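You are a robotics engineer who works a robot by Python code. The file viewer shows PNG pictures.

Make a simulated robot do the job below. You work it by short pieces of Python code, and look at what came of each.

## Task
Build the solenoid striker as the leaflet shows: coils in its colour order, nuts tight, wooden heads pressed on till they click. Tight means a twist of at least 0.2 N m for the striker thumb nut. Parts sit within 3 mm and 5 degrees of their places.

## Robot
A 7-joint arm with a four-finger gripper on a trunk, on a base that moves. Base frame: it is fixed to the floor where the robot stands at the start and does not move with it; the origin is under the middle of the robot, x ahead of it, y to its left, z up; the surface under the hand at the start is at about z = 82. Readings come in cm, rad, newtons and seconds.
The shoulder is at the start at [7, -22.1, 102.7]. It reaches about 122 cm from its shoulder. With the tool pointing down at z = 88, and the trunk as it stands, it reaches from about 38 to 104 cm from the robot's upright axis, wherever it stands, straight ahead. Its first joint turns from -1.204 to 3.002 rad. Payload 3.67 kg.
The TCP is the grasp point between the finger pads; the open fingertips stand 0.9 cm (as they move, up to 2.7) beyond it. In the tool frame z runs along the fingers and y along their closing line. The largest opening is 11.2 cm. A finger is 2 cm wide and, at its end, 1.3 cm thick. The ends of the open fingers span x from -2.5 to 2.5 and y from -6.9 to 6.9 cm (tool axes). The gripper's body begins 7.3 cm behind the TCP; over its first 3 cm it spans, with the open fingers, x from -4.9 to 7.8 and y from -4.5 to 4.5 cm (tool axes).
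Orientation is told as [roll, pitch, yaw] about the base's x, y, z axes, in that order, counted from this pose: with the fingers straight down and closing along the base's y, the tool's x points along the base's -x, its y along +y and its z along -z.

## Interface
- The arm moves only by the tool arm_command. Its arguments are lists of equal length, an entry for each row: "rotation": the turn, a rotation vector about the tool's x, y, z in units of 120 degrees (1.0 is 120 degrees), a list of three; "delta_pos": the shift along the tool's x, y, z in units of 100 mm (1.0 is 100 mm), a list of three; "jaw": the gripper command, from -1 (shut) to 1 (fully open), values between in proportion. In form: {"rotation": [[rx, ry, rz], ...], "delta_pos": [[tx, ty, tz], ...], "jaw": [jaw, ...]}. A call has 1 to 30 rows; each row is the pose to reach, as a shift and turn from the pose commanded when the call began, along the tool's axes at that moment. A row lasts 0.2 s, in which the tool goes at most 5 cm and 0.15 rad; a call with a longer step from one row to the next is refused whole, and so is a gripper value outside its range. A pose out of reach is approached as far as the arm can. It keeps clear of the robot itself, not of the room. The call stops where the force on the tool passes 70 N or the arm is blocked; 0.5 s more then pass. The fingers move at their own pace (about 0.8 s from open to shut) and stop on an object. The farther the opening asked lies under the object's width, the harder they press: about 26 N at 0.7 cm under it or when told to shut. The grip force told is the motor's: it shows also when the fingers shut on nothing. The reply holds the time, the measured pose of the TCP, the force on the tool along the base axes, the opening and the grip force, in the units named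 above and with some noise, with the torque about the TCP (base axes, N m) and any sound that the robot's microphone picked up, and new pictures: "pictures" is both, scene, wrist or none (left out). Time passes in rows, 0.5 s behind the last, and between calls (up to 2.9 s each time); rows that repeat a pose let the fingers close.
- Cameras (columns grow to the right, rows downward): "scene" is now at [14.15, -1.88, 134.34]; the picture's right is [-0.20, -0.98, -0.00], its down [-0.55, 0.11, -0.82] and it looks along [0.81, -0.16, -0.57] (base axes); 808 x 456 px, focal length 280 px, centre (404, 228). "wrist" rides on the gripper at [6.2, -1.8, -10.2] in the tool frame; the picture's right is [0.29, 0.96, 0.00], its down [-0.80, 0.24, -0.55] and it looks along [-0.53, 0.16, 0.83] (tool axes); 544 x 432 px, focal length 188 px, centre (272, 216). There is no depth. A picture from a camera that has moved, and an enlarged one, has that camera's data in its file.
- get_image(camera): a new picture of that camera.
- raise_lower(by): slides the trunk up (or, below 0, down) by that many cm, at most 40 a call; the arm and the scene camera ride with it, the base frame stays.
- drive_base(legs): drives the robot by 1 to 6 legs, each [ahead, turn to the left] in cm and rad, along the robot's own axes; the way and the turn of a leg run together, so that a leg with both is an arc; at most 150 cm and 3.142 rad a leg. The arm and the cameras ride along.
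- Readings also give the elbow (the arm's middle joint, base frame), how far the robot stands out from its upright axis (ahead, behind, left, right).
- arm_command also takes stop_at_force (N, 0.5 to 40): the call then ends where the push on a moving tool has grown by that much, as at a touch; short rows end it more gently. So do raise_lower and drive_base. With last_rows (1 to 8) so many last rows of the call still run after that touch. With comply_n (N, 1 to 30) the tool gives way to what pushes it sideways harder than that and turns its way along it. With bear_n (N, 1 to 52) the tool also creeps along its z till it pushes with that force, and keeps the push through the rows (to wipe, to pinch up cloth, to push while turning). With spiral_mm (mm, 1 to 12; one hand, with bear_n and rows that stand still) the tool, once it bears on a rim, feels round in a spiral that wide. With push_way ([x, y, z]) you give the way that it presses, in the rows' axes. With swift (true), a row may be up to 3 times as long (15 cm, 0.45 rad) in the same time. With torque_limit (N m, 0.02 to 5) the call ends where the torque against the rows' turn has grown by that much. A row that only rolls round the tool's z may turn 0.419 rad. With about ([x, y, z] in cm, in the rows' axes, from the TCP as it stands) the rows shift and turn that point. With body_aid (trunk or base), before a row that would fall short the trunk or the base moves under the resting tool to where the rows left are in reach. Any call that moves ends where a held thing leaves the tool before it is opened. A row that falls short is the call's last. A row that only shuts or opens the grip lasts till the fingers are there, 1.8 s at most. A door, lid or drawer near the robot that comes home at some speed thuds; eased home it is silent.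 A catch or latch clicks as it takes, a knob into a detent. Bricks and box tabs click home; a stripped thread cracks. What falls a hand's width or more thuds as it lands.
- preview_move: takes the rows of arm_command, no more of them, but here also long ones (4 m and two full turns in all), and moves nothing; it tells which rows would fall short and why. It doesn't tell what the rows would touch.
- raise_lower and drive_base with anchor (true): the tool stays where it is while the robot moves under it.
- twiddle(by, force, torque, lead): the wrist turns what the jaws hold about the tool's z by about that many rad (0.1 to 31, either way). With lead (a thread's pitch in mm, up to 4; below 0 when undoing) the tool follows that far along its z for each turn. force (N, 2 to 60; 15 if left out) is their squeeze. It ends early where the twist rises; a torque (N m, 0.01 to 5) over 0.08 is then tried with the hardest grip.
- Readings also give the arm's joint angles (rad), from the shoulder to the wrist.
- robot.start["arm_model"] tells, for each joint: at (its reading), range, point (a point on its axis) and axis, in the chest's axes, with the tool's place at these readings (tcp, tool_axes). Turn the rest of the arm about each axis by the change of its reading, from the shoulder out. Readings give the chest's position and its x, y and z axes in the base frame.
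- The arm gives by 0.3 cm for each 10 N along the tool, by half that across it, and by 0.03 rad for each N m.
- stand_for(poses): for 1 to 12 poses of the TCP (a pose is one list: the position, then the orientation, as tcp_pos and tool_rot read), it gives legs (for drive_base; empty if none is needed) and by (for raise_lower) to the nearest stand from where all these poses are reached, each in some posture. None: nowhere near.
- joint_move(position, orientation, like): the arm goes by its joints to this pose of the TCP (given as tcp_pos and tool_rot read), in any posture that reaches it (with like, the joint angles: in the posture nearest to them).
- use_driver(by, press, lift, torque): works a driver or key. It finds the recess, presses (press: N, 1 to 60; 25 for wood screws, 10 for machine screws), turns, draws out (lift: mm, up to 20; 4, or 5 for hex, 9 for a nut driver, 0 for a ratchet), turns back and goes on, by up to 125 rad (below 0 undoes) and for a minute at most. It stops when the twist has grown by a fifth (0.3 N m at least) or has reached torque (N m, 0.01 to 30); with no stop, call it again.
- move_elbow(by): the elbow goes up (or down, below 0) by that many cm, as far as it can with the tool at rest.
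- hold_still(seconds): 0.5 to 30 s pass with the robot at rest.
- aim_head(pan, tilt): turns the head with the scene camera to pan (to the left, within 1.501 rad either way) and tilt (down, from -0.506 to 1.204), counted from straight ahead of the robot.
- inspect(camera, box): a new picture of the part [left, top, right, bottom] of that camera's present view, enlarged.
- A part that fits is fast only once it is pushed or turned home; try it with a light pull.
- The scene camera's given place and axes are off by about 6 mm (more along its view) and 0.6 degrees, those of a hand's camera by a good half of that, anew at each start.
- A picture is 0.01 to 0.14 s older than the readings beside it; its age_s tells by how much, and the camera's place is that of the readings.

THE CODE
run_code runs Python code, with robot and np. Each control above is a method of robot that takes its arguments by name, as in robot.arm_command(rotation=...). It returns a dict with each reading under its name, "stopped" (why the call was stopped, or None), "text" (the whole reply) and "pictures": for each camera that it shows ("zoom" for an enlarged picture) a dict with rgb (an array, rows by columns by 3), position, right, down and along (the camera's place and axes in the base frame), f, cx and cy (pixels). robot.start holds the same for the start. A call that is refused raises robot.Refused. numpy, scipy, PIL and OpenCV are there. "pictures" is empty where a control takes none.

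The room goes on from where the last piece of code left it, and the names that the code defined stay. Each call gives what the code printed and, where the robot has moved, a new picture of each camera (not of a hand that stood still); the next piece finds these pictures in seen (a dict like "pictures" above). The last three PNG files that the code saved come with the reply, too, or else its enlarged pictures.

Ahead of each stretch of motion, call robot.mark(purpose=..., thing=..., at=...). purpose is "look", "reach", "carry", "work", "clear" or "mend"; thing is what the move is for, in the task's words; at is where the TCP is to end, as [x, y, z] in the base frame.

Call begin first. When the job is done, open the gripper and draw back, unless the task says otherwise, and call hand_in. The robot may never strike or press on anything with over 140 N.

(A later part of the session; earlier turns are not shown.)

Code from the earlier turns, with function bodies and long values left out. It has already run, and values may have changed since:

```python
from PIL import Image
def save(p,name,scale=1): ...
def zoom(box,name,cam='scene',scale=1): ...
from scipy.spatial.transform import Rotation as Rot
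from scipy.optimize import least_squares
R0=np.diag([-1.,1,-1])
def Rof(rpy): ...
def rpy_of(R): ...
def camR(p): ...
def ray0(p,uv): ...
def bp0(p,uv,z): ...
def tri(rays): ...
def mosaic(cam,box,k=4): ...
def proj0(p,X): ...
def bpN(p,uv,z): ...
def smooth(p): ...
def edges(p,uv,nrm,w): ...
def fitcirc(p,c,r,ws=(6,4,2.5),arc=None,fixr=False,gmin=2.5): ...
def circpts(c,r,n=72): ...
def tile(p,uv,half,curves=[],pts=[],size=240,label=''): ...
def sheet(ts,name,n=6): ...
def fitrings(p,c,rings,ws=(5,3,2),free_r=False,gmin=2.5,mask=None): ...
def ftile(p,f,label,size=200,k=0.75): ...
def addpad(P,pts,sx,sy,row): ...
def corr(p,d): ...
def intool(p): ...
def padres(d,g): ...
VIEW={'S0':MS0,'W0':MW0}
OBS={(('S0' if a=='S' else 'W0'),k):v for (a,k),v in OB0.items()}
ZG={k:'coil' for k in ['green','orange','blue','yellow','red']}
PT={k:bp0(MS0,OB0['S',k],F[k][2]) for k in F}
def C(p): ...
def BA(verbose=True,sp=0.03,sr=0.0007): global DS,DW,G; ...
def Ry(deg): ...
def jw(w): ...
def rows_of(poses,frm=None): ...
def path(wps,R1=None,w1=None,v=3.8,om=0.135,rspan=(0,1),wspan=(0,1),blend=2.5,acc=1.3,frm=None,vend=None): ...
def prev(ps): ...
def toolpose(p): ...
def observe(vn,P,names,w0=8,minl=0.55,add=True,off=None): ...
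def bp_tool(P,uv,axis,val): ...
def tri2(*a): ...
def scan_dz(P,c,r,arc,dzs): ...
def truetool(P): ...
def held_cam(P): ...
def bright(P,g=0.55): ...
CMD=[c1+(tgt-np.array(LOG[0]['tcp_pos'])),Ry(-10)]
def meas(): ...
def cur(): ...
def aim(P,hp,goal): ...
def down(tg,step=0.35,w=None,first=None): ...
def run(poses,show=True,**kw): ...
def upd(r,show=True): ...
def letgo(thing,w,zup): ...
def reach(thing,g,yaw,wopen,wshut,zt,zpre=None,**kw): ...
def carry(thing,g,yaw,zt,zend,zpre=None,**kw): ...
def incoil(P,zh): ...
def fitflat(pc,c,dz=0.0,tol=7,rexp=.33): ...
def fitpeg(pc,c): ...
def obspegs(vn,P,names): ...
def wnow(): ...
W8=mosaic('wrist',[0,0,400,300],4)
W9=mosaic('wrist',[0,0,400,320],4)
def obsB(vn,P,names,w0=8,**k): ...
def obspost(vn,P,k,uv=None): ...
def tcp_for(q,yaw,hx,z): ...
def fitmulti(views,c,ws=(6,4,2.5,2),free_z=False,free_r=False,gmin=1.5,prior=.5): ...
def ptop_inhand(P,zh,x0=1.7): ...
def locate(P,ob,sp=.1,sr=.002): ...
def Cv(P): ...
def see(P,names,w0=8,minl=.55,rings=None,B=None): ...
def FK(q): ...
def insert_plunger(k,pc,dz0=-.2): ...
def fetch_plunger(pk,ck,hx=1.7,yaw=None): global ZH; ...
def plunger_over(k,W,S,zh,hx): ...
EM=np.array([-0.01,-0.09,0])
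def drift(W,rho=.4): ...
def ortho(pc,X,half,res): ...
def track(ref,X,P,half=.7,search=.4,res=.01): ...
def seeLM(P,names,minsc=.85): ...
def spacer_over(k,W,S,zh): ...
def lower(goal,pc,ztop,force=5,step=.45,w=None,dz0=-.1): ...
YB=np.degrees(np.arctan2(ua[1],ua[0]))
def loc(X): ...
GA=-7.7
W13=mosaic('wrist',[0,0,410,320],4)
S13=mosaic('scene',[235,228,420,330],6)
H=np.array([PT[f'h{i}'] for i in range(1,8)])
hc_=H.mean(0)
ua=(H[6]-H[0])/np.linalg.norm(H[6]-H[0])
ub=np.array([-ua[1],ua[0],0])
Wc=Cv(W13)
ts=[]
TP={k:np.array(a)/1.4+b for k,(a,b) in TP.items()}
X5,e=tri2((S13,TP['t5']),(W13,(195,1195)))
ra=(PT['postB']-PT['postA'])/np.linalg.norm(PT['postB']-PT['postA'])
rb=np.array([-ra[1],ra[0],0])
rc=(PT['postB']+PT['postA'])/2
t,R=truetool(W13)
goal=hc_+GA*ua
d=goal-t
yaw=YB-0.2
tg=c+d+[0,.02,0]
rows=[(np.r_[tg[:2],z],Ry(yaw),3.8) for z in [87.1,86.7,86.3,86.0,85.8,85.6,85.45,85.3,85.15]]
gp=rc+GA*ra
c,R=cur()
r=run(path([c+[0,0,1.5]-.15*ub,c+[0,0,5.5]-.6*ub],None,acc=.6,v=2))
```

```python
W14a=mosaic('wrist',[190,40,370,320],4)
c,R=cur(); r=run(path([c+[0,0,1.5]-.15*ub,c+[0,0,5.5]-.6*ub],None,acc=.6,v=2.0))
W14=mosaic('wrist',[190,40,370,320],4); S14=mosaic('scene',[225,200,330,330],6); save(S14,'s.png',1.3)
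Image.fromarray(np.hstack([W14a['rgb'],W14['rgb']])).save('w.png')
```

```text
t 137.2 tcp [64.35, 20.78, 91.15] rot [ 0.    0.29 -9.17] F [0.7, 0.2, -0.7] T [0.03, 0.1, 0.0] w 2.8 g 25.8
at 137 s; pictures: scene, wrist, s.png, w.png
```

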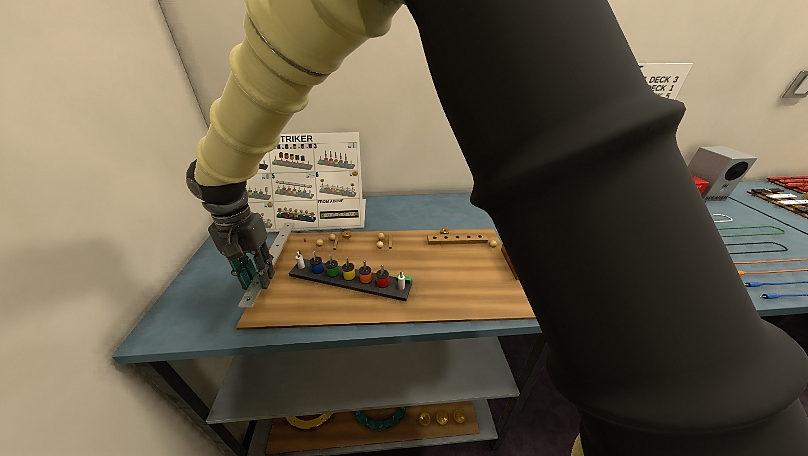

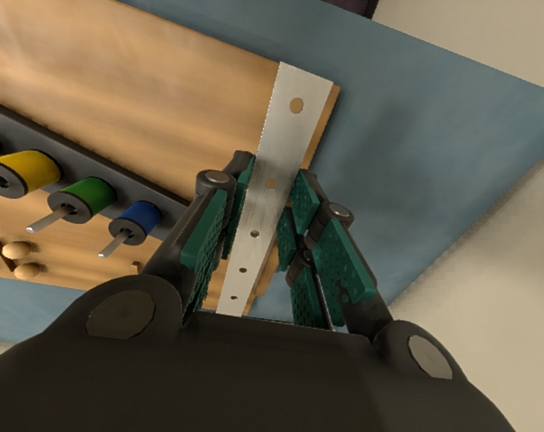

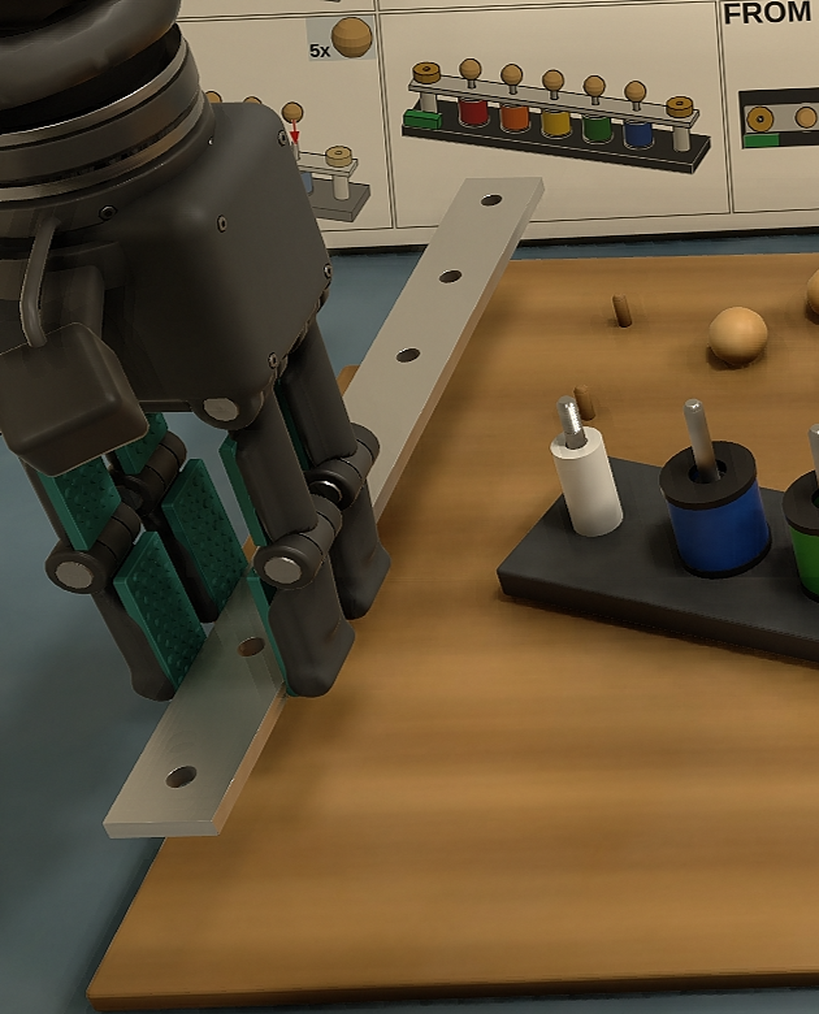

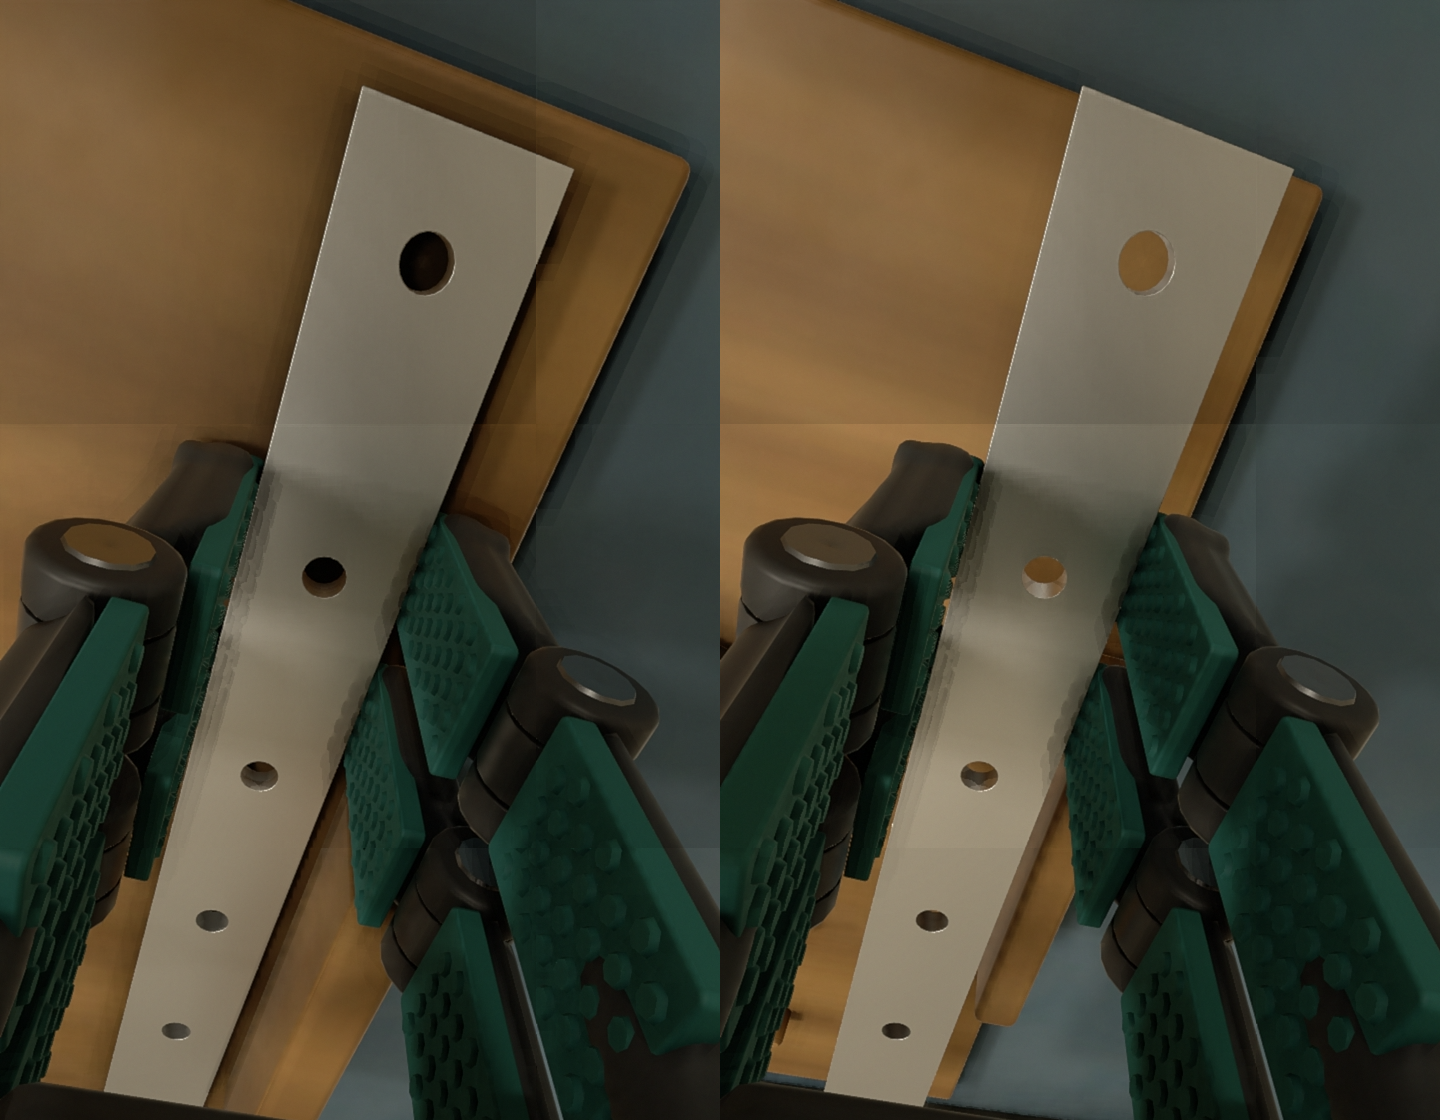

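```python
HA=np.array([-13.5,-8.8,-4.4,0,4.4,8.8,13.5])*0.998
def barholes(P,guess,idx,w=6):
    """hole pixels in a picture, from guessed 3D places (camera's frame of reference)"""
    out={}
    for i in idx:
        try: f=fitrings(P,guess[i],[(.355,0,'all')],ws=(w,w/2,2,1.5),gmin=1.5)
        except Exception: continue
        if f['inl']>.7: out[i]=f['uv']
        else: print('hole',i,'poor',round(f['inl'],2))
    return out
def barpts(q): 
    u=np.array([np.cos(q[3])*np.cos(q[4]),np.sin(q[3])*np.cos(q[4]),np.sin(q[4])]); return q[:3]+HA[:,None]*u
hc=held_cam(W14a); q0=np.array([7.66,0,-1.47,0,0]); ob=barholes(hc,barpts(q0),range(5),w=10)
s=least_squares(lambda q:np.concatenate([proj0(hc,barpts(q)[i])[0]-uv for i,uv in ob.items()]),q0); QB=s.x; print(QB[:3],np.degrees(QB[3:]),s.fun.round(1))
hc2=held_cam(W14); ob2=barholes(hc2,barpts(QB),range(5),w=4); print({i:(ob2[i]-ob[i]).round(1) for i in ob2})
for uv in [(362.5,86.5),(573.5,170)]: print(bpN(hc,uv,barpts(QB)[0,2]))
```

```text
[ 7.765 -0.026 -1.474] [-0.211 -0.012] [-0.   0.   0.1 -0.1  0.   0.1  0.   0.1 -0.1 -0.1]
{0: array([-1.7,  0.6]), 1: array([-0.2, -0.1]), 2: array([-0.1, -0.1]), 3: array([0.1, 0.2]), 4: array([0.1, 0.1])}
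[[-7.195 -1.366 -1.471]]
[[-7.189  1.416 -1.471]]
at 137 s; pictures: none, as the robot has not moved
```

```python
YROW=np.degrees(np.arctan2(ra[1],ra[0])); yawT=YROW-np.degrees(QB[3])
Rb=Rot.from_rotvec(rb*np.radians(-0.2)).as_matrix()@Ry(yawT)
g=rc-Ry(yawT)@R0.T@QB[:3]; g[2]=93.85; g[:2]-=EM[:2]*.5; print(g,yawT)
c,R=cur(); r=run(path([[c[0],c[1],96],[g[0],g[1],96],g],Rb,v=3.0,om=.11,acc=.8,rspan=(.15,.85),blend=1.8))
W15=mosaic('wrist',[0,0,410,320],4); S15=mosaic('scene',[270,218,430,310],6); save(W15,'w.png'); save(S15,'s.png',1.6); print(toolpose(W15)[0]-CMD[0])
```

```text
[62.746 -5.377 93.85 ] 63.46722813875364
t 141.5 tcp [62.54, -5.4, 93.79] rot [-0.06 -0.06 63.37] F [0.4, -0.2, -0.8] T [-0.11, 0.01, 0.01] w 2.8 g 25.6
[-0.268  0.015  0.009]
at 141 s; pictures: scene, wrist, w.png, s.png
```

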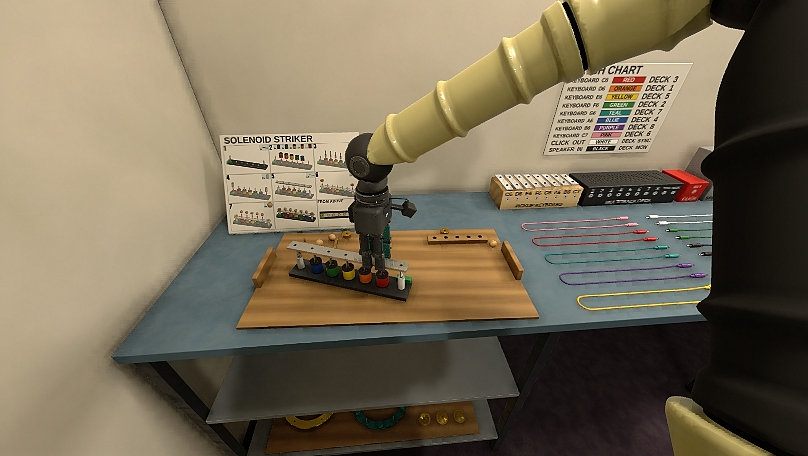

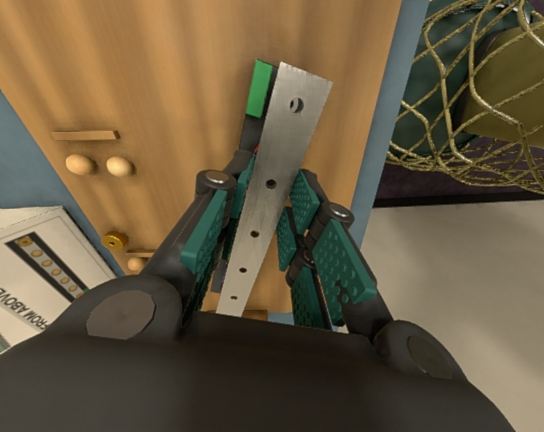

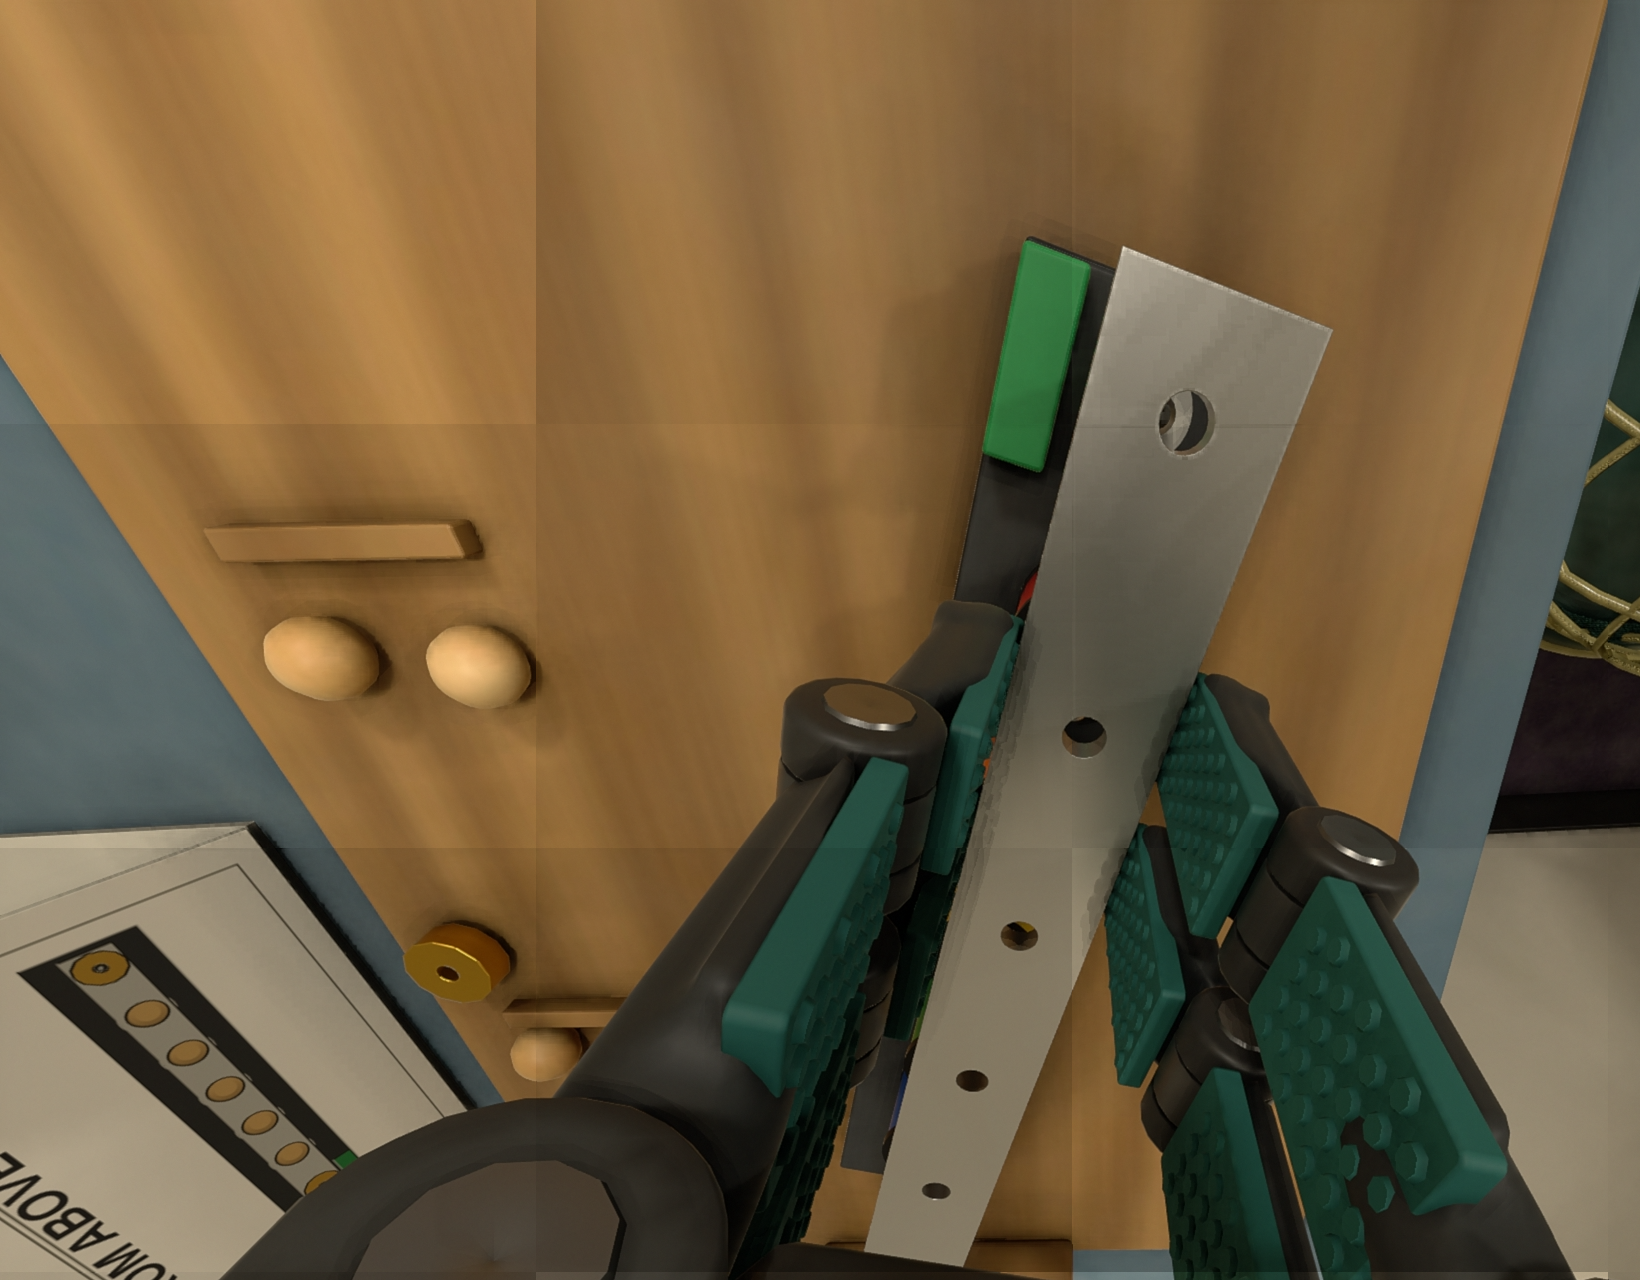

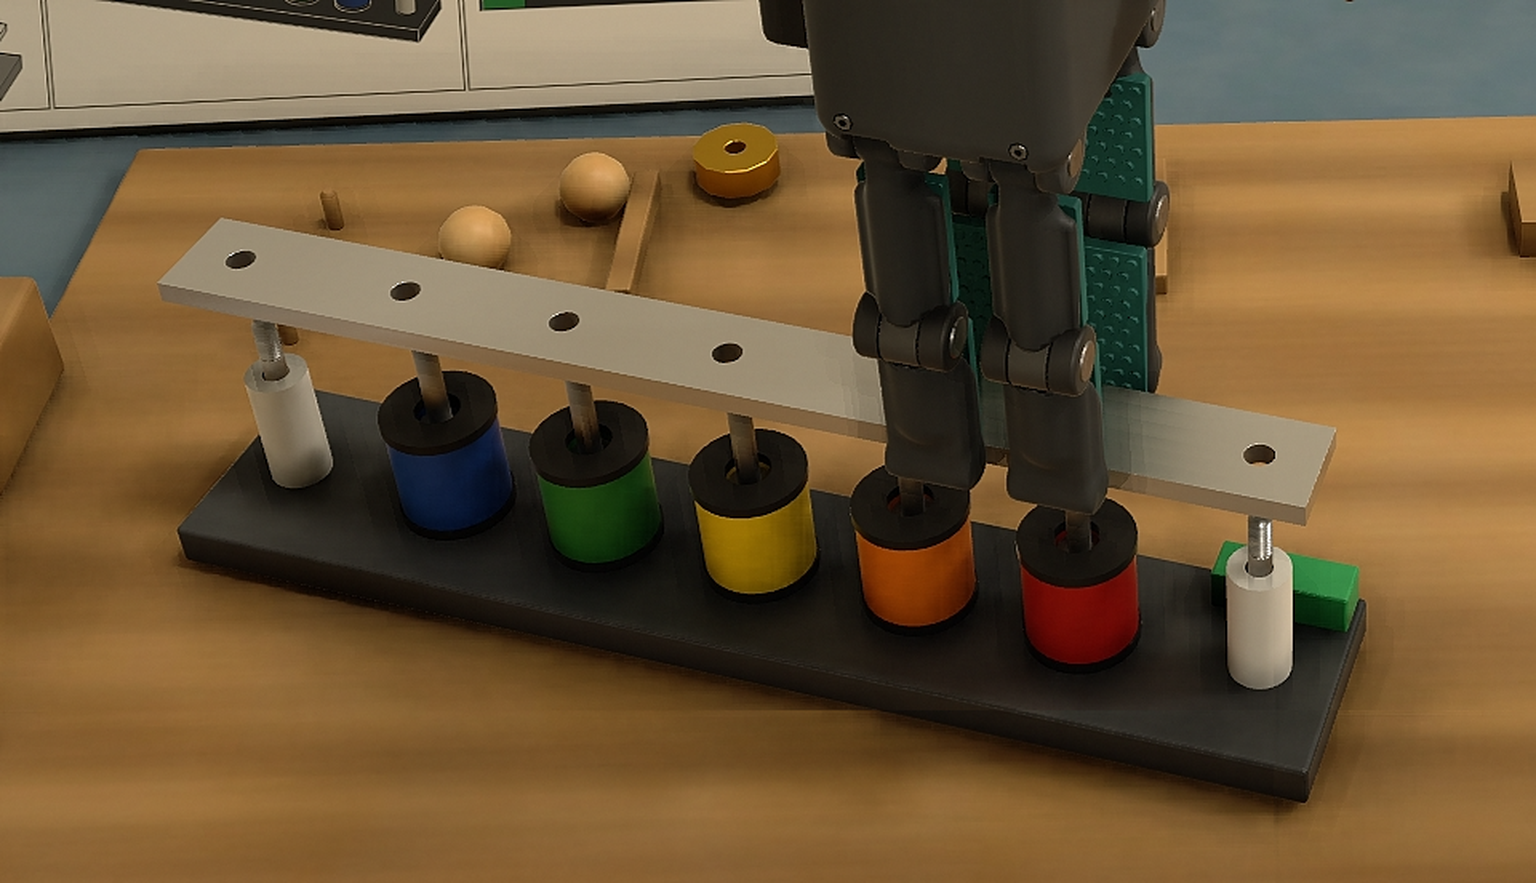

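```python
def fitball(pc,c,r=1.1,ws=(8,4,2.5,2),fixr=True,arc=(0,2*np.pi)):
    c=np.array(c,float); o=np.array(pc['position']); smooth(pc); D=np.linalg.norm(c-o)
    for w in ws:
        d=(c-o)/D; e1=np.cross(d,[0,0,1.]); e1/=np.linalg.norm(e1); e2=np.cross(e1,d); a=np.linspace(*arc,72,endpoint=False); th=np.arcsin(r/D)
        cone=lambda a:o+D*(np.cos(th)*d+np.sin(th)*(np.cos(a)[:,None]*e1+np.sin(a)[:,None]*e2))
        uv=proj0(pc,cone(a)); T=proj0(pc,cone(a+.01))-uv; T/=np.linalg.norm(T,axis=1)[:,None]; N=np.c_[T[:,1],-T[:,0]]
        e,g=edges(pc,uv,N,w); k=g>2; rr=np.array([ray0(pc,x)[1] for x in e[k]])
        def res(q):
            dd=d+q[0]*e1+q[1]*e2; dd/=np.linalg.norm(dd); return (np.arccos(np.clip(rr@dd,-1,1))-(th if fixr else q[2]))*pc['f']
        s=least_squares(res,[0,0,th],loss='cauchy',f_scale=max(.6,w/6),x_scale=1e-3); dd=d+s.x[0]*e1+s.x[1]*e2; c=o+D*dd/np.linalg.norm(dd)
        if not fixr: r=D*np.sin(s.x[2])
    return dict(c=c,r=r,uv=proj0(pc,c)[0],inl=float((np.abs(s.fun)<1).sum()/72),model=uv)
for k,q in {'b1':(77.9,-7.45),'b2':(81.7,-8.35),'b3':(82.1,9.5),'b4':(84.15,6.0),'b5':(71.98,-39.84)}.items(): PT[k]=np.r_[q,84.7]; ZG[k]='ball'
ts=[]
for v in ['S0','S10','W0','W1','W5','W6','W7','W8','W9']:
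    P=VIEW[v]; pc=Cv(P); Hh,Ww=P['rgb'].shape[:2]
    for k in ['b1','b2','b3','b4','b5']:
        uv=proj0(pc,PT[k])[0]
        if not(30<uv[0]<Ww-30 and 30<uv[1]<Hh-30) or (PT[k]-pc['position'])@pc['along']<0: continue
        try: f=fitball(pc,PT[k],1.08,fixr=False,ws=(8,4,2.5,2) if v[0]=='W' else (4,3,2))
        except Exception: continue
        ok=f['inl']>.6 and 1.02<f['r']<1.15; print(v,k,round(f['r'],3),round(f['inl'],2),'' if ok else 'rej',end=' | ')
        if ok: OBS[v,k]=f['uv']; ts.append(ftile(pc,f,v+k,size=150))
sheet(ts,'fit.png',10); print()
BA(sp=0.08,sr=0.002)
for k in ['b1','b2','b3','b4','b5','postA','postB','nut1','nut2']: print(k,PT[k])
```

```text
S0 b1 1.045 0.92  | S0 b2 1.062 0.97  | S0 b3 1.067 0.99  | S0 b4 1.064 0.97  | S0 b5 1.05 0.89  | S10 b1 1.02 0.99  | S10 b2 1.064 0.92  | S10 b3 1.064 0.97  | S10 b4 1.07 0.93  | S10 b5 1.062 0.94  | W0 b1 1.023 1.0  | W0 b2 1.013 1.0 rej | W0 b3 1.088 0.58 rej | W0 b4 1.094 0.64  | W0 b5 1.025 0.36 rej | W1 b1 1.036 0.56 rej | W1 b2 1.184 0.61 rej | W1 b3 1.068 1.0  | W1 b4 0.97 1.0 rej | W5 b3 1.048 0.97  | W5 b4 1.056 1.0  | W6 b3 1.049 0.99  | W6 b4 1.056 1.0  | W7 b1 1.051 0.99  | W7 b2 1.05 0.62  | W7 b3 1.129 0.62  | W7 b4 1.048 0.93  | W8 b1 1.053 1.0  | W8 b2 1.043 1.0  | W8 b3 1.136 0.38 rej | W8 b4 1.047 0.9  | W9 b1 1.055 0.97  | W9 b2 1.051 1.0  | W9 b3 1.275 0.21 rej | W9 b4 1.107 0.15 rej | 
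DW [0.379 0.13  0.289] [0.143 0.294 0.081] sd [0.015 0.17  0.254] [0.057 0.064 0.04 ]
cam in tool [  5.912  -1.46  -10.051]
DS [ 0.004 -0.714 -0.279] [-0.648 -0.04  -0.119] sd [0.093 0.258 0.202]
G [ 1.496  0.418  5.597  5.686 -0.303 -4.064  0.235] pad rms 0.7412614457915107
S0 33 rms 0.12 worst red [0.041 0.32 ] 
W0 23 rms 0.32 worst b4 [-0.797  1.092] [ 0.009 -0.019 -0.034 -0.06   0.052 -0.046]
W1 14 rms 0.25 worst b3 [ 0.787 -0.22 ] [-0.082 -0.083  0.051  0.064 -0.031 -0.046]
W2 2 rms 0.05 worst red [-0.003 -0.093] [ 0.006 -0.072  0.01   0.033 -0.001 -0.038]
W3 7 rms 0.24 worst postB [-0.218 -0.681] [-0.03  -0.023  0.073 -0.038 -0.083 -0.016]
W5 6 rms 0.20 worst b3 [ 0.202 -0.392] [-0.042  0.09   0.068  0.009  0.046 -0.009]
W6 7 rms 0.17 worst b3 [ 0.303 -0.369] [-0.006  0.05   0.049  0.03   0.011 -0.04 ]
W7 10 rms 0.71 worst b3 [-2.706  0.917] [-0.072 -0.001 -0.01   0.065  0.002  0.004]
W8 9 rms 0.19 worst b2 [ 0.372 -0.28 ] [-0.004 -0.006 -0.001 -0.021 -0.008  0.043]
S7 1 rms 0.24 worst c5 [-0.307  0.134] 
W9 7 rms 0.15 worst nut1 [-0.297 -0.193] [ 0.01   0.022 -0.06  -0.011 -0.069  0.002]
S10 13 rms 0.20 worst b1 [-0.1    0.795] 
W10 4 rms 0.23 worst p2 [0.155 0.388] [ 0.042  0.031 -0.042  0.01   0.049  0.008]
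W13 6 rms 0.12 worst h1 [ 0.164 -0.135] [-0.069  0.021 -0.085 -0.002 -0.043  0.01 ]
S13 6 rms 0.16 worst h1 [ 0.285 -0.267] 
b1 [77.921 -7.523 84.578]
b2 [81.796 -8.419 84.578]
b3 [82.213  9.558 84.578]
b4 [84.282  6.028 84.578]
b5 [ 72.017 -39.897  84.578]
postA [ 60.178 -10.506  90.25 ]
postB [72.288 13.527 90.25 ]
nut1 [84.877  1.63  85.022]
nut2 [ 80.757 -27.999  85.022]
at 141 s; pictures: fit.png
```

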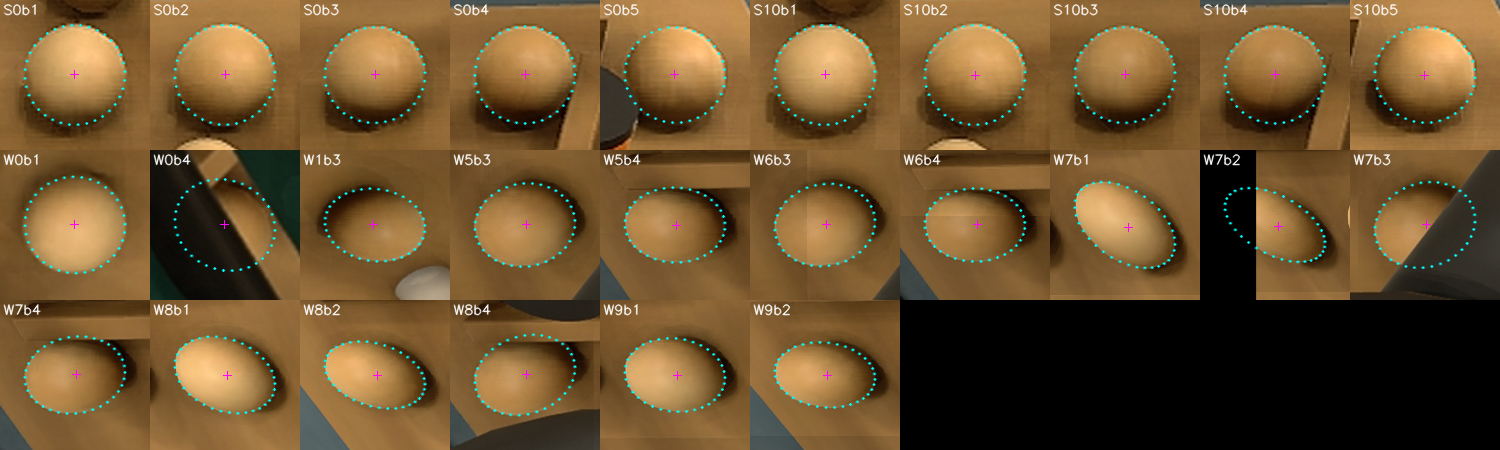

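```python
for k in [('W0','b4'),('W7','b3'),('W7','b2')]: OBS.pop(k,None)
BA(False,sp=0.08,sr=0.002)
RB=1.052
ra=(PT['postB']-PT['postA'])/np.linalg.norm(PT['postB']-PT['postA']); rb=np.array([-ra[1],ra[0],0]); rc=(PT['postB']+PT['postA'])/2
print(np.linalg.norm(PT['postB']-PT['postA']))
# terminal corners as landmarks from W9
LM={'tc1':(W9,bp0(Cv(W9),(1076,322),86.38)),'tc2':(W9,bp0(Cv(W9),(1023,555),86.38)),'tc3':(W9,bp0(Cv(W9),(1002,296),86.38))}
for k,(p_,X) in LM.items(): PT[k]=X
uv,sc,d=track(W9,PT['tc2'],W8); print('check z with W8',d,sc)
def seeballs(P,names,w0=8):
    ob={}; pc=Cv(P); smooth(pc)
    for k in names:
        try: f=fitball(pc,PT[k],RB,ws=(w0,4,2.5,2))
        except Exception: continue
        print('  ',k,(f['c']-PT[k]).round(2),round(f['inl'],2),end='')
        if f['inl']>.75: ob[k]=f['uv']
    print(); return ob
def scene_ref(S,ref=None):
    """locate a scene view by patches that look the same as in S13"""
    S.pop('dv',None); ob={}
    for k in ['sA','sB','sC']:
        uv,sc,d=track(S13,PT[k],S,half=.9,search=.3); 
        if sc>.93: ob[k]=uv
        print('  ',k,d,round(sc,2),end='')
    ob.update(see(S,['nut1'],w0=4,minl=.85)); locate(S,ob)
PT['sA']=bp0(Cv(S13),np.array((1438,590))/1.4,85.05); PT['sB']=bp0(Cv(S13),np.array((453,379))/1.4,85.05); PT['sC']=bp0(Cv(S13),np.array((900,482))/1.4,85.05); PT['sC']=bp0(Cv(S13),np.array((1397,516))/1.4,85.05)
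def bar_state(W,S):
    scene_ref(S); W.pop('dv',None)
    hc2=held_cam(W); o2=barholes(hc2,barpts(QB),range(1,5),w=4); print('slip px',{i:(o2[i]-proj0(hc2,barpts(QB)[i])[0]).round(1) for i in o2})
    ob=seeLM(W,['tc1','tc2','tc3']); ob.update(seeballs(W,['b1','b2'],w0=10)); ob.update(see(W,['nut1'],w0=8)); locate(W,ob)
    def holes(dv):
        W['dv']=dv; t,R=truetool(W); return t+barpts(QB)@(R@R0.T).T
    d0=W['dv'].copy(); Sc=Cv(S); hs=barholes(Sc,holes(d0),[0,3,4,5,6],w=5)
    def rep(Hs,l): print(l,'along',((Hs-rc)@ra-HA)[[0,3,6]].round(3),'across',((Hs-rc)@rb)[[0,3,6]].round(3),'z',Hs[[0,3,6],2].round(2))
    rep(holes(d0),'wrist only')
    X=np.array([PT[k] for k in ob]); uv=np.array(list(ob.values()))
    def res(dv):
        Hs=holes(dv); return np.r_[((proj0(Cv(W),X)-uv)/.8).ravel(),np.concatenate([(proj0(Sc,Hs[i])[0]-u)/.35 for i,u in hs.items()]),dv[:3]/.1,dv[3:]/.002]
    s=least_squares(res,d0,loss='soft_l1',x_scale=[1,1,1,.02,.02,.02]); Hs=holes(s.x); rep(Hs,'joint'); print(s.fun.round(1)); return Hs
Hs=bar_state(W15,S15); print('err',truetool(W15)[0]-CMD[0])
```

```text
26.9155989152257
check z with W8 [0.07 0.08] 0.7764858603477478
   sA [-0.01  0.01] 0.96   sB [-0.03  0.01] 0.96   sC [-0.01  0.02] 0.89   nut1 [-0.005  0.025] 0.98
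located scene [-0.002 -0.016  0.007] [-0.009  0.015  0.023] res [0.  0.1 0.1]
slip px {1: array([0.3, 0.2]), 2: array([0.1, 0.1]), 3: array([ 0.3, -0. ]), 4: array([ 0.3, -0.1])}
   tc1 [ 0.28 -0.11] 0.65   tc2 [-0.03  0.03] 0.76   tc3 [-0.04  0.05] 0.94
   b1 [-0.03  0.02 -0.02] 1.0   b2 [-0.02  0.01 -0.02] 1.0
   nut1 [-0.021  0.023] 0.96
located wrist [-0.05  -0.018 -0.031] [ 0.021  0.058 -0.055] res [0.2 0.3 0.2 0.3]
wrist only along [-0.082 -0.082 -0.082] across [0.218 0.214 0.211] z [92.39 92.42 92.45]
joint along [-0.055 -0.055 -0.055] across [0.232 0.219 0.206] z [92.38 92.4  92.41]
[-0.3 -2.  -0.2  0.1  0.4  0.  -0.2 -0.1  0.6 -0.1  0.3 -0.1  0.1 -0.   0.1 -0.  -0.   0.1 -0.4  0.2 -0.   1.   0.  -0.4]
err [-0.233  0.005  0.013]
at 141 s; pictures: none, as the robot has not moved
```

```python
def bar_down(Hs,dr,zend=88.85,step=.16,force=2.5,dz0=-.08,dyaw=True):
    al=((Hs-rc)@ra-HA).mean(); ac=(Hs-rc)@rb; k=np.polyfit(HA,ac,1); c,R=cur()
    ang=-k[0] if dyaw else 0; acg=np.polyval(k,GA) if dyaw else ac.mean()
    d=-al*ra-acg*rb-dr; R2=Rot.from_rotvec([0,0,ang]).as_matrix()@R; print('shift',d,'turn',np.degrees(ang))
    z1=c[2]+zend-Hs[1,2]; n=int(np.ceil((c[2]+dz0-z1)/step))
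    r=run([(np.r_[(c+d)[:2],z],R2,0.0) for z in np.linspace(c[2]+dz0,z1,n+1)],stop_at_force=force); print('bar top about',toolpose(wnow())[0][2]+QB[2]); return r
def barpics():
    W=mosaic('wrist',[40,40,370,320],4); S=mosaic('scene',[270,218,430,310],6); save(S,'s.png',1.6); return W,S
r=bar_down(Hs,drift(W15,.55))
W16,S16=barpics(); Hs=bar_state(W16,S16); print('err',truetool(W16)[0]-CMD[0])
```

```text
err [-0.233  0.005  0.013] expected drift [ 0.101 -0.043  0.   ]
shift [ 0.126 -0.01   0.   ] turn 0.05626700416961127
t 143.5 tcp [62.85, -5.41, 93.07] rot [-0.11 -0.52 63.43] F [0.4, 0.3, -0.9] T [-0.08, 0.07, 0.01] w 2.8 g 26.0
    ["stopped in row 8: the force on the tool changed by as much as was asked; the commanded pose now lies on the row's line, as far along as the tool got"]
   cmd now [62.872 -5.387 93.07 ]
bar top about 91.74997665286818
   sA [0. 0.] 0.96   sB [-0.01 -0.01] 0.98   sC [0. 0.] 0.89   nut1 [-0.018 -0.001] 0.98
located scene [ 0.002  0.    -0.018] [ 0.005 -0.001  0.007] res [0. 0. 0.]
slip px {1: array([ 0.1, -0.5]), 2: array([0.2, 0.8]), 3: array([0.3, 1.9]), 4: array([0.3, 2.8])}
   tc1 [ 0.4  -0.26] 0.49   tc2 [ 0.19 -0.17] 0.62   tc3 [-0.07 -0.02] 0.93
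   b1 [-0.02 -0.04 -0.03] 1.0   b2 [-0.01 -0.05 -0.02] 1.0
   nut1 [-0.013 -0.018] 0.98
located wrist [-0.073  0.018  0.03 ] [-0.002  0.069 -0.048] res [0.2 0.3 0.3 0.4]
wrist only along [0.052 0.051 0.051] across [-0.114 -0.114 -0.113] z [91.68 91.81 91.95]
joint along [0.08  0.079 0.078] across [-0.092 -0.113 -0.134] z [91.67 91.83 91.99]
[-1.3 -4.2 -0.5 -0.6  0.1 -0.4  0.8 -1.4 -0.  -1.6  0.2 -0.1  0.6 -0.2  1.   0.5  1.7  1.1 -0.5  0.2  0.5 -0.9  0.   0.2]
err [-0.012 -0.027  0.139]
at 144 s; pictures: scene, wrist, s.png
```

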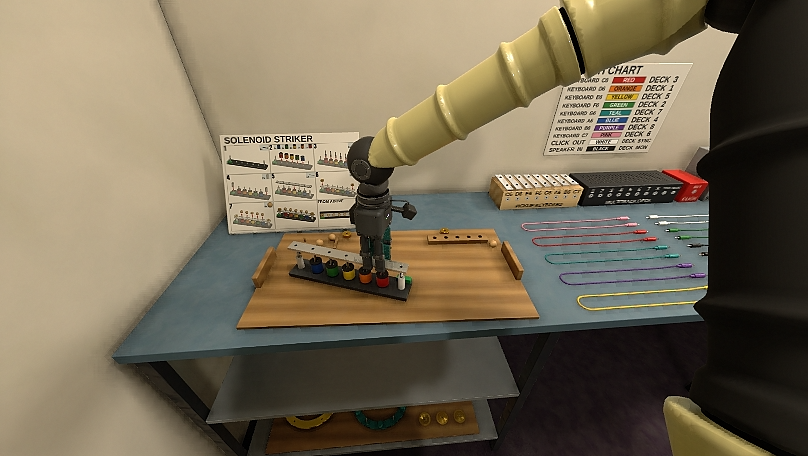

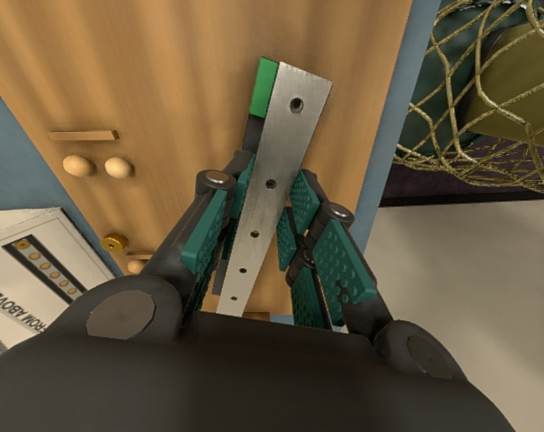

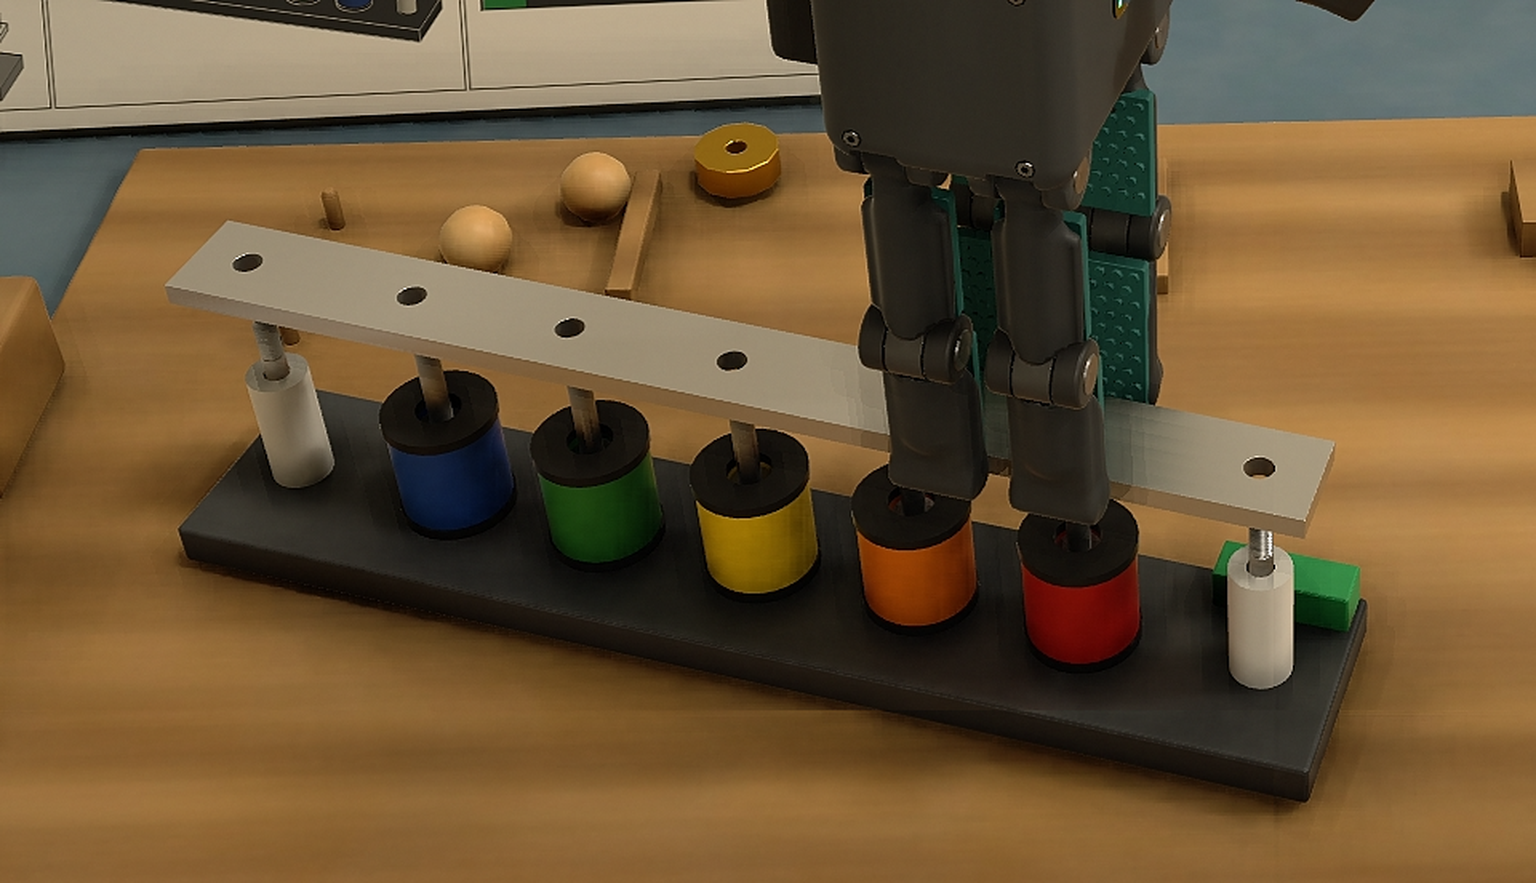

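```python
def refit_bar(W):
    global QB
    hc=held_cam(W); ob=barholes(hc,barpts(QB),range(5),w=6)
    s=least_squares(lambda q:np.concatenate([proj0(hc,barpts(q)[i])[0]-uv for i,uv in ob.items()]),QB,loss='soft_l1'); QB=s.x; print('bar in hand',QB[:3],np.degrees(QB[3:]),s.fun.round(1))
    for uv in []: pass
refit_bar(W16); Hs=bar_state(W16,S16)
t,R=truetool(W16); print('tool',t,np.degrees(rpy_of(R)),'cmd',CMD[0],np.degrees(rpy_of(CMD[1])))
for k in ['t1','t2','t3','t4','t5']:
    i=int(k[1]); print(k,'hole minus tip: along %.2f across %.2f'%((Hs[i]-PT[k])@ra,(Hs[i]-PT[k])@rb),'bar underside %.2f'%(Hs[i,2]-.6))
```

```text
bar in hand [ 7.771 -0.012 -1.431] [-0.126  0.427] [ 0.1 -0.  -0.2  0.2  0.1 -0.2  0.  -0.1 -0.   0.1]
   sA [0. 0.] 0.96   sB [-0.01 -0.01] 0.98   sC [0. 0.] 0.89   nut1 [-0.018 -0.001] 0.98
located scene [ 0.002  0.    -0.018] [ 0.005 -0.001  0.007] res [0. 0. 0.]
slip px {1: array([ 0.2, -0.2]), 2: array([-0.1,  0.2]), 3: array([-0. ,  0.1]), 4: array([ 0. , -0.2])}
   tc1 [ 0.4  -0.26] 0.49   tc2 [ 0.19 -0.17] 0.62   tc3 [-0.07 -0.02] 0.93
   b1 [-0.02 -0.04 -0.03] 1.0   b2 [-0.01 -0.05 -0.02] 1.0
   nut1 [-0.013 -0.018] 0.98
located wrist [-0.073  0.018  0.03 ] [-0.002  0.069 -0.048] res [0.2 0.3 0.3 0.4]
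wrist only along [0.059 0.057 0.055] across [-0.12 -0.1  -0.08] z [91.62 91.86 92.09]
joint along [0.072 0.07  0.069] across [-0.115 -0.098 -0.081] z [91.62 91.83 92.05]
[ 0.  -0.6 -0.   0.6  0.6  0.6 -0.5  0.1  1.1  0.2  0.2  0.3 -0.  -0.2 -0.4 -0.1 -0.8 -0.2 -0.7  0.5  0.5  0.9  0.3 -0.4]
tool [62.863 -5.426 93.199] [ 0.007 -0.492 63.455] cmd [62.872 -5.387 93.07 ] [-0.001 -0.2   63.523]
t1 hole minus tip: along 0.09 across -0.09 bar underside 91.09
t2 hole minus tip: along 0.07 across -0.01 bar underside 91.16
t3 hole minus tip: along 0.03 across -0.05 bar underside 91.23
t4 hole minus tip: along 0.08 across -0.18 bar underside 91.30
t5 hole minus tip: along 0.13 across -0.14 bar underside 91.38
at 144 s; pictures: none, as the robot has not moved
```

```python
robot.mark(purpose='mend',thing='guide bar',at=[62.75,-5.45,90.5])
c,R=cur(); d=-0.08*ra+0.11*rb; R2=Rot.from_rotvec(rb*np.radians(0.42)).as_matrix()@Rot.from_rotvec([0,0,-0.0008]).as_matrix()@R
z1=88.85+1.49-.05
rows=[(c+d+[0,0,.12],R,0.0),(c+d+[0,0,.1],R2,0.0)]+[(np.r_[(c+d)[:2],z],R2,0.0) for z in np.linspace(c[2],z1,18)]
r=run(rows,stop_at_force=3); print('bar top about',toolpose(wnow())[0][2]-1.49)
W17,S17=barpics(); refit_bar(W17); Hs=bar_state(W17,S17); print('err',truetool(W17)[0]-CMD[0])
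```

```text
t 148.2 tcp [62.86, -5.57, 90.37] rot [ 0.06  0.06 63.43] F [0.1, 0.1, -1.0] T [-0.08, 0.04, 0.0] w 2.8 g 25.6
    ["stopped in row 20: the force on the tool changed by as much as was asked; the commanded pose now lies on the row's line, as far along as the tool got"]
   cmd now [62.738 -5.409 90.37 ]
bar top about 89.05311499975865
bar in hand [ 7.769 -0.01  -1.454] [-0.094  0.461] [ 0.2 -0.  -0.4  0.2  0.  -0.4  0.1 -0.1  0.1  0.2]
   sA [0. 0.] 0.95   sB [-0.01  0.  ] 0.97   sC [-0.01  0.01] 0.88   nut1 [-0.005  0.003] 0.98
located scene [ 0.001 -0.001  0.   ] [-0.     0.002  0.01 ] res [0. 0. 0.]
slip px {1: array([ 0.4, -0.3]), 2: array([-0. ,  0.4]), 3: array([-0.1,  0.1]), 4: array([-0.1, -0.2])}
   tc1 [ 0.4 -0.2] 0.47   tc2 [ 0.25 -0.13] 0.62   tc3 [0.1  0.12] 0.75
   b1 [ 0.01 -0.04 -0.  ] 0.99   b2 [-0.01 -0.03 -0.01] 0.72
   nut1 [-0.021 -0.055] 0.94
located wrist [ 0.028  0.024 -0.001] [-0.032 -0.005 -0.003] res [0.1 0. ]
wrist only along [-0.046 -0.046 -0.047] across [-0.06  -0.038 -0.017] z [88.99 89.11 89.23]
joint along [-0.027 -0.028 -0.028] across [-0.12  -0.082 -0.045] z [88.98 89.07 89.16]
[ 1.4  0.  -0.5  1.2  0.6  1.1  0.1 -0.1 -0.2 -0.1 -0.5 -0.2 -0.6 -0.1 -0.4  0.4  0.2  0.7  0.4 -0.4]
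err [ 0.084 -0.09   0.166]
at 148 s; pictures: scene, wrist, s.png
```

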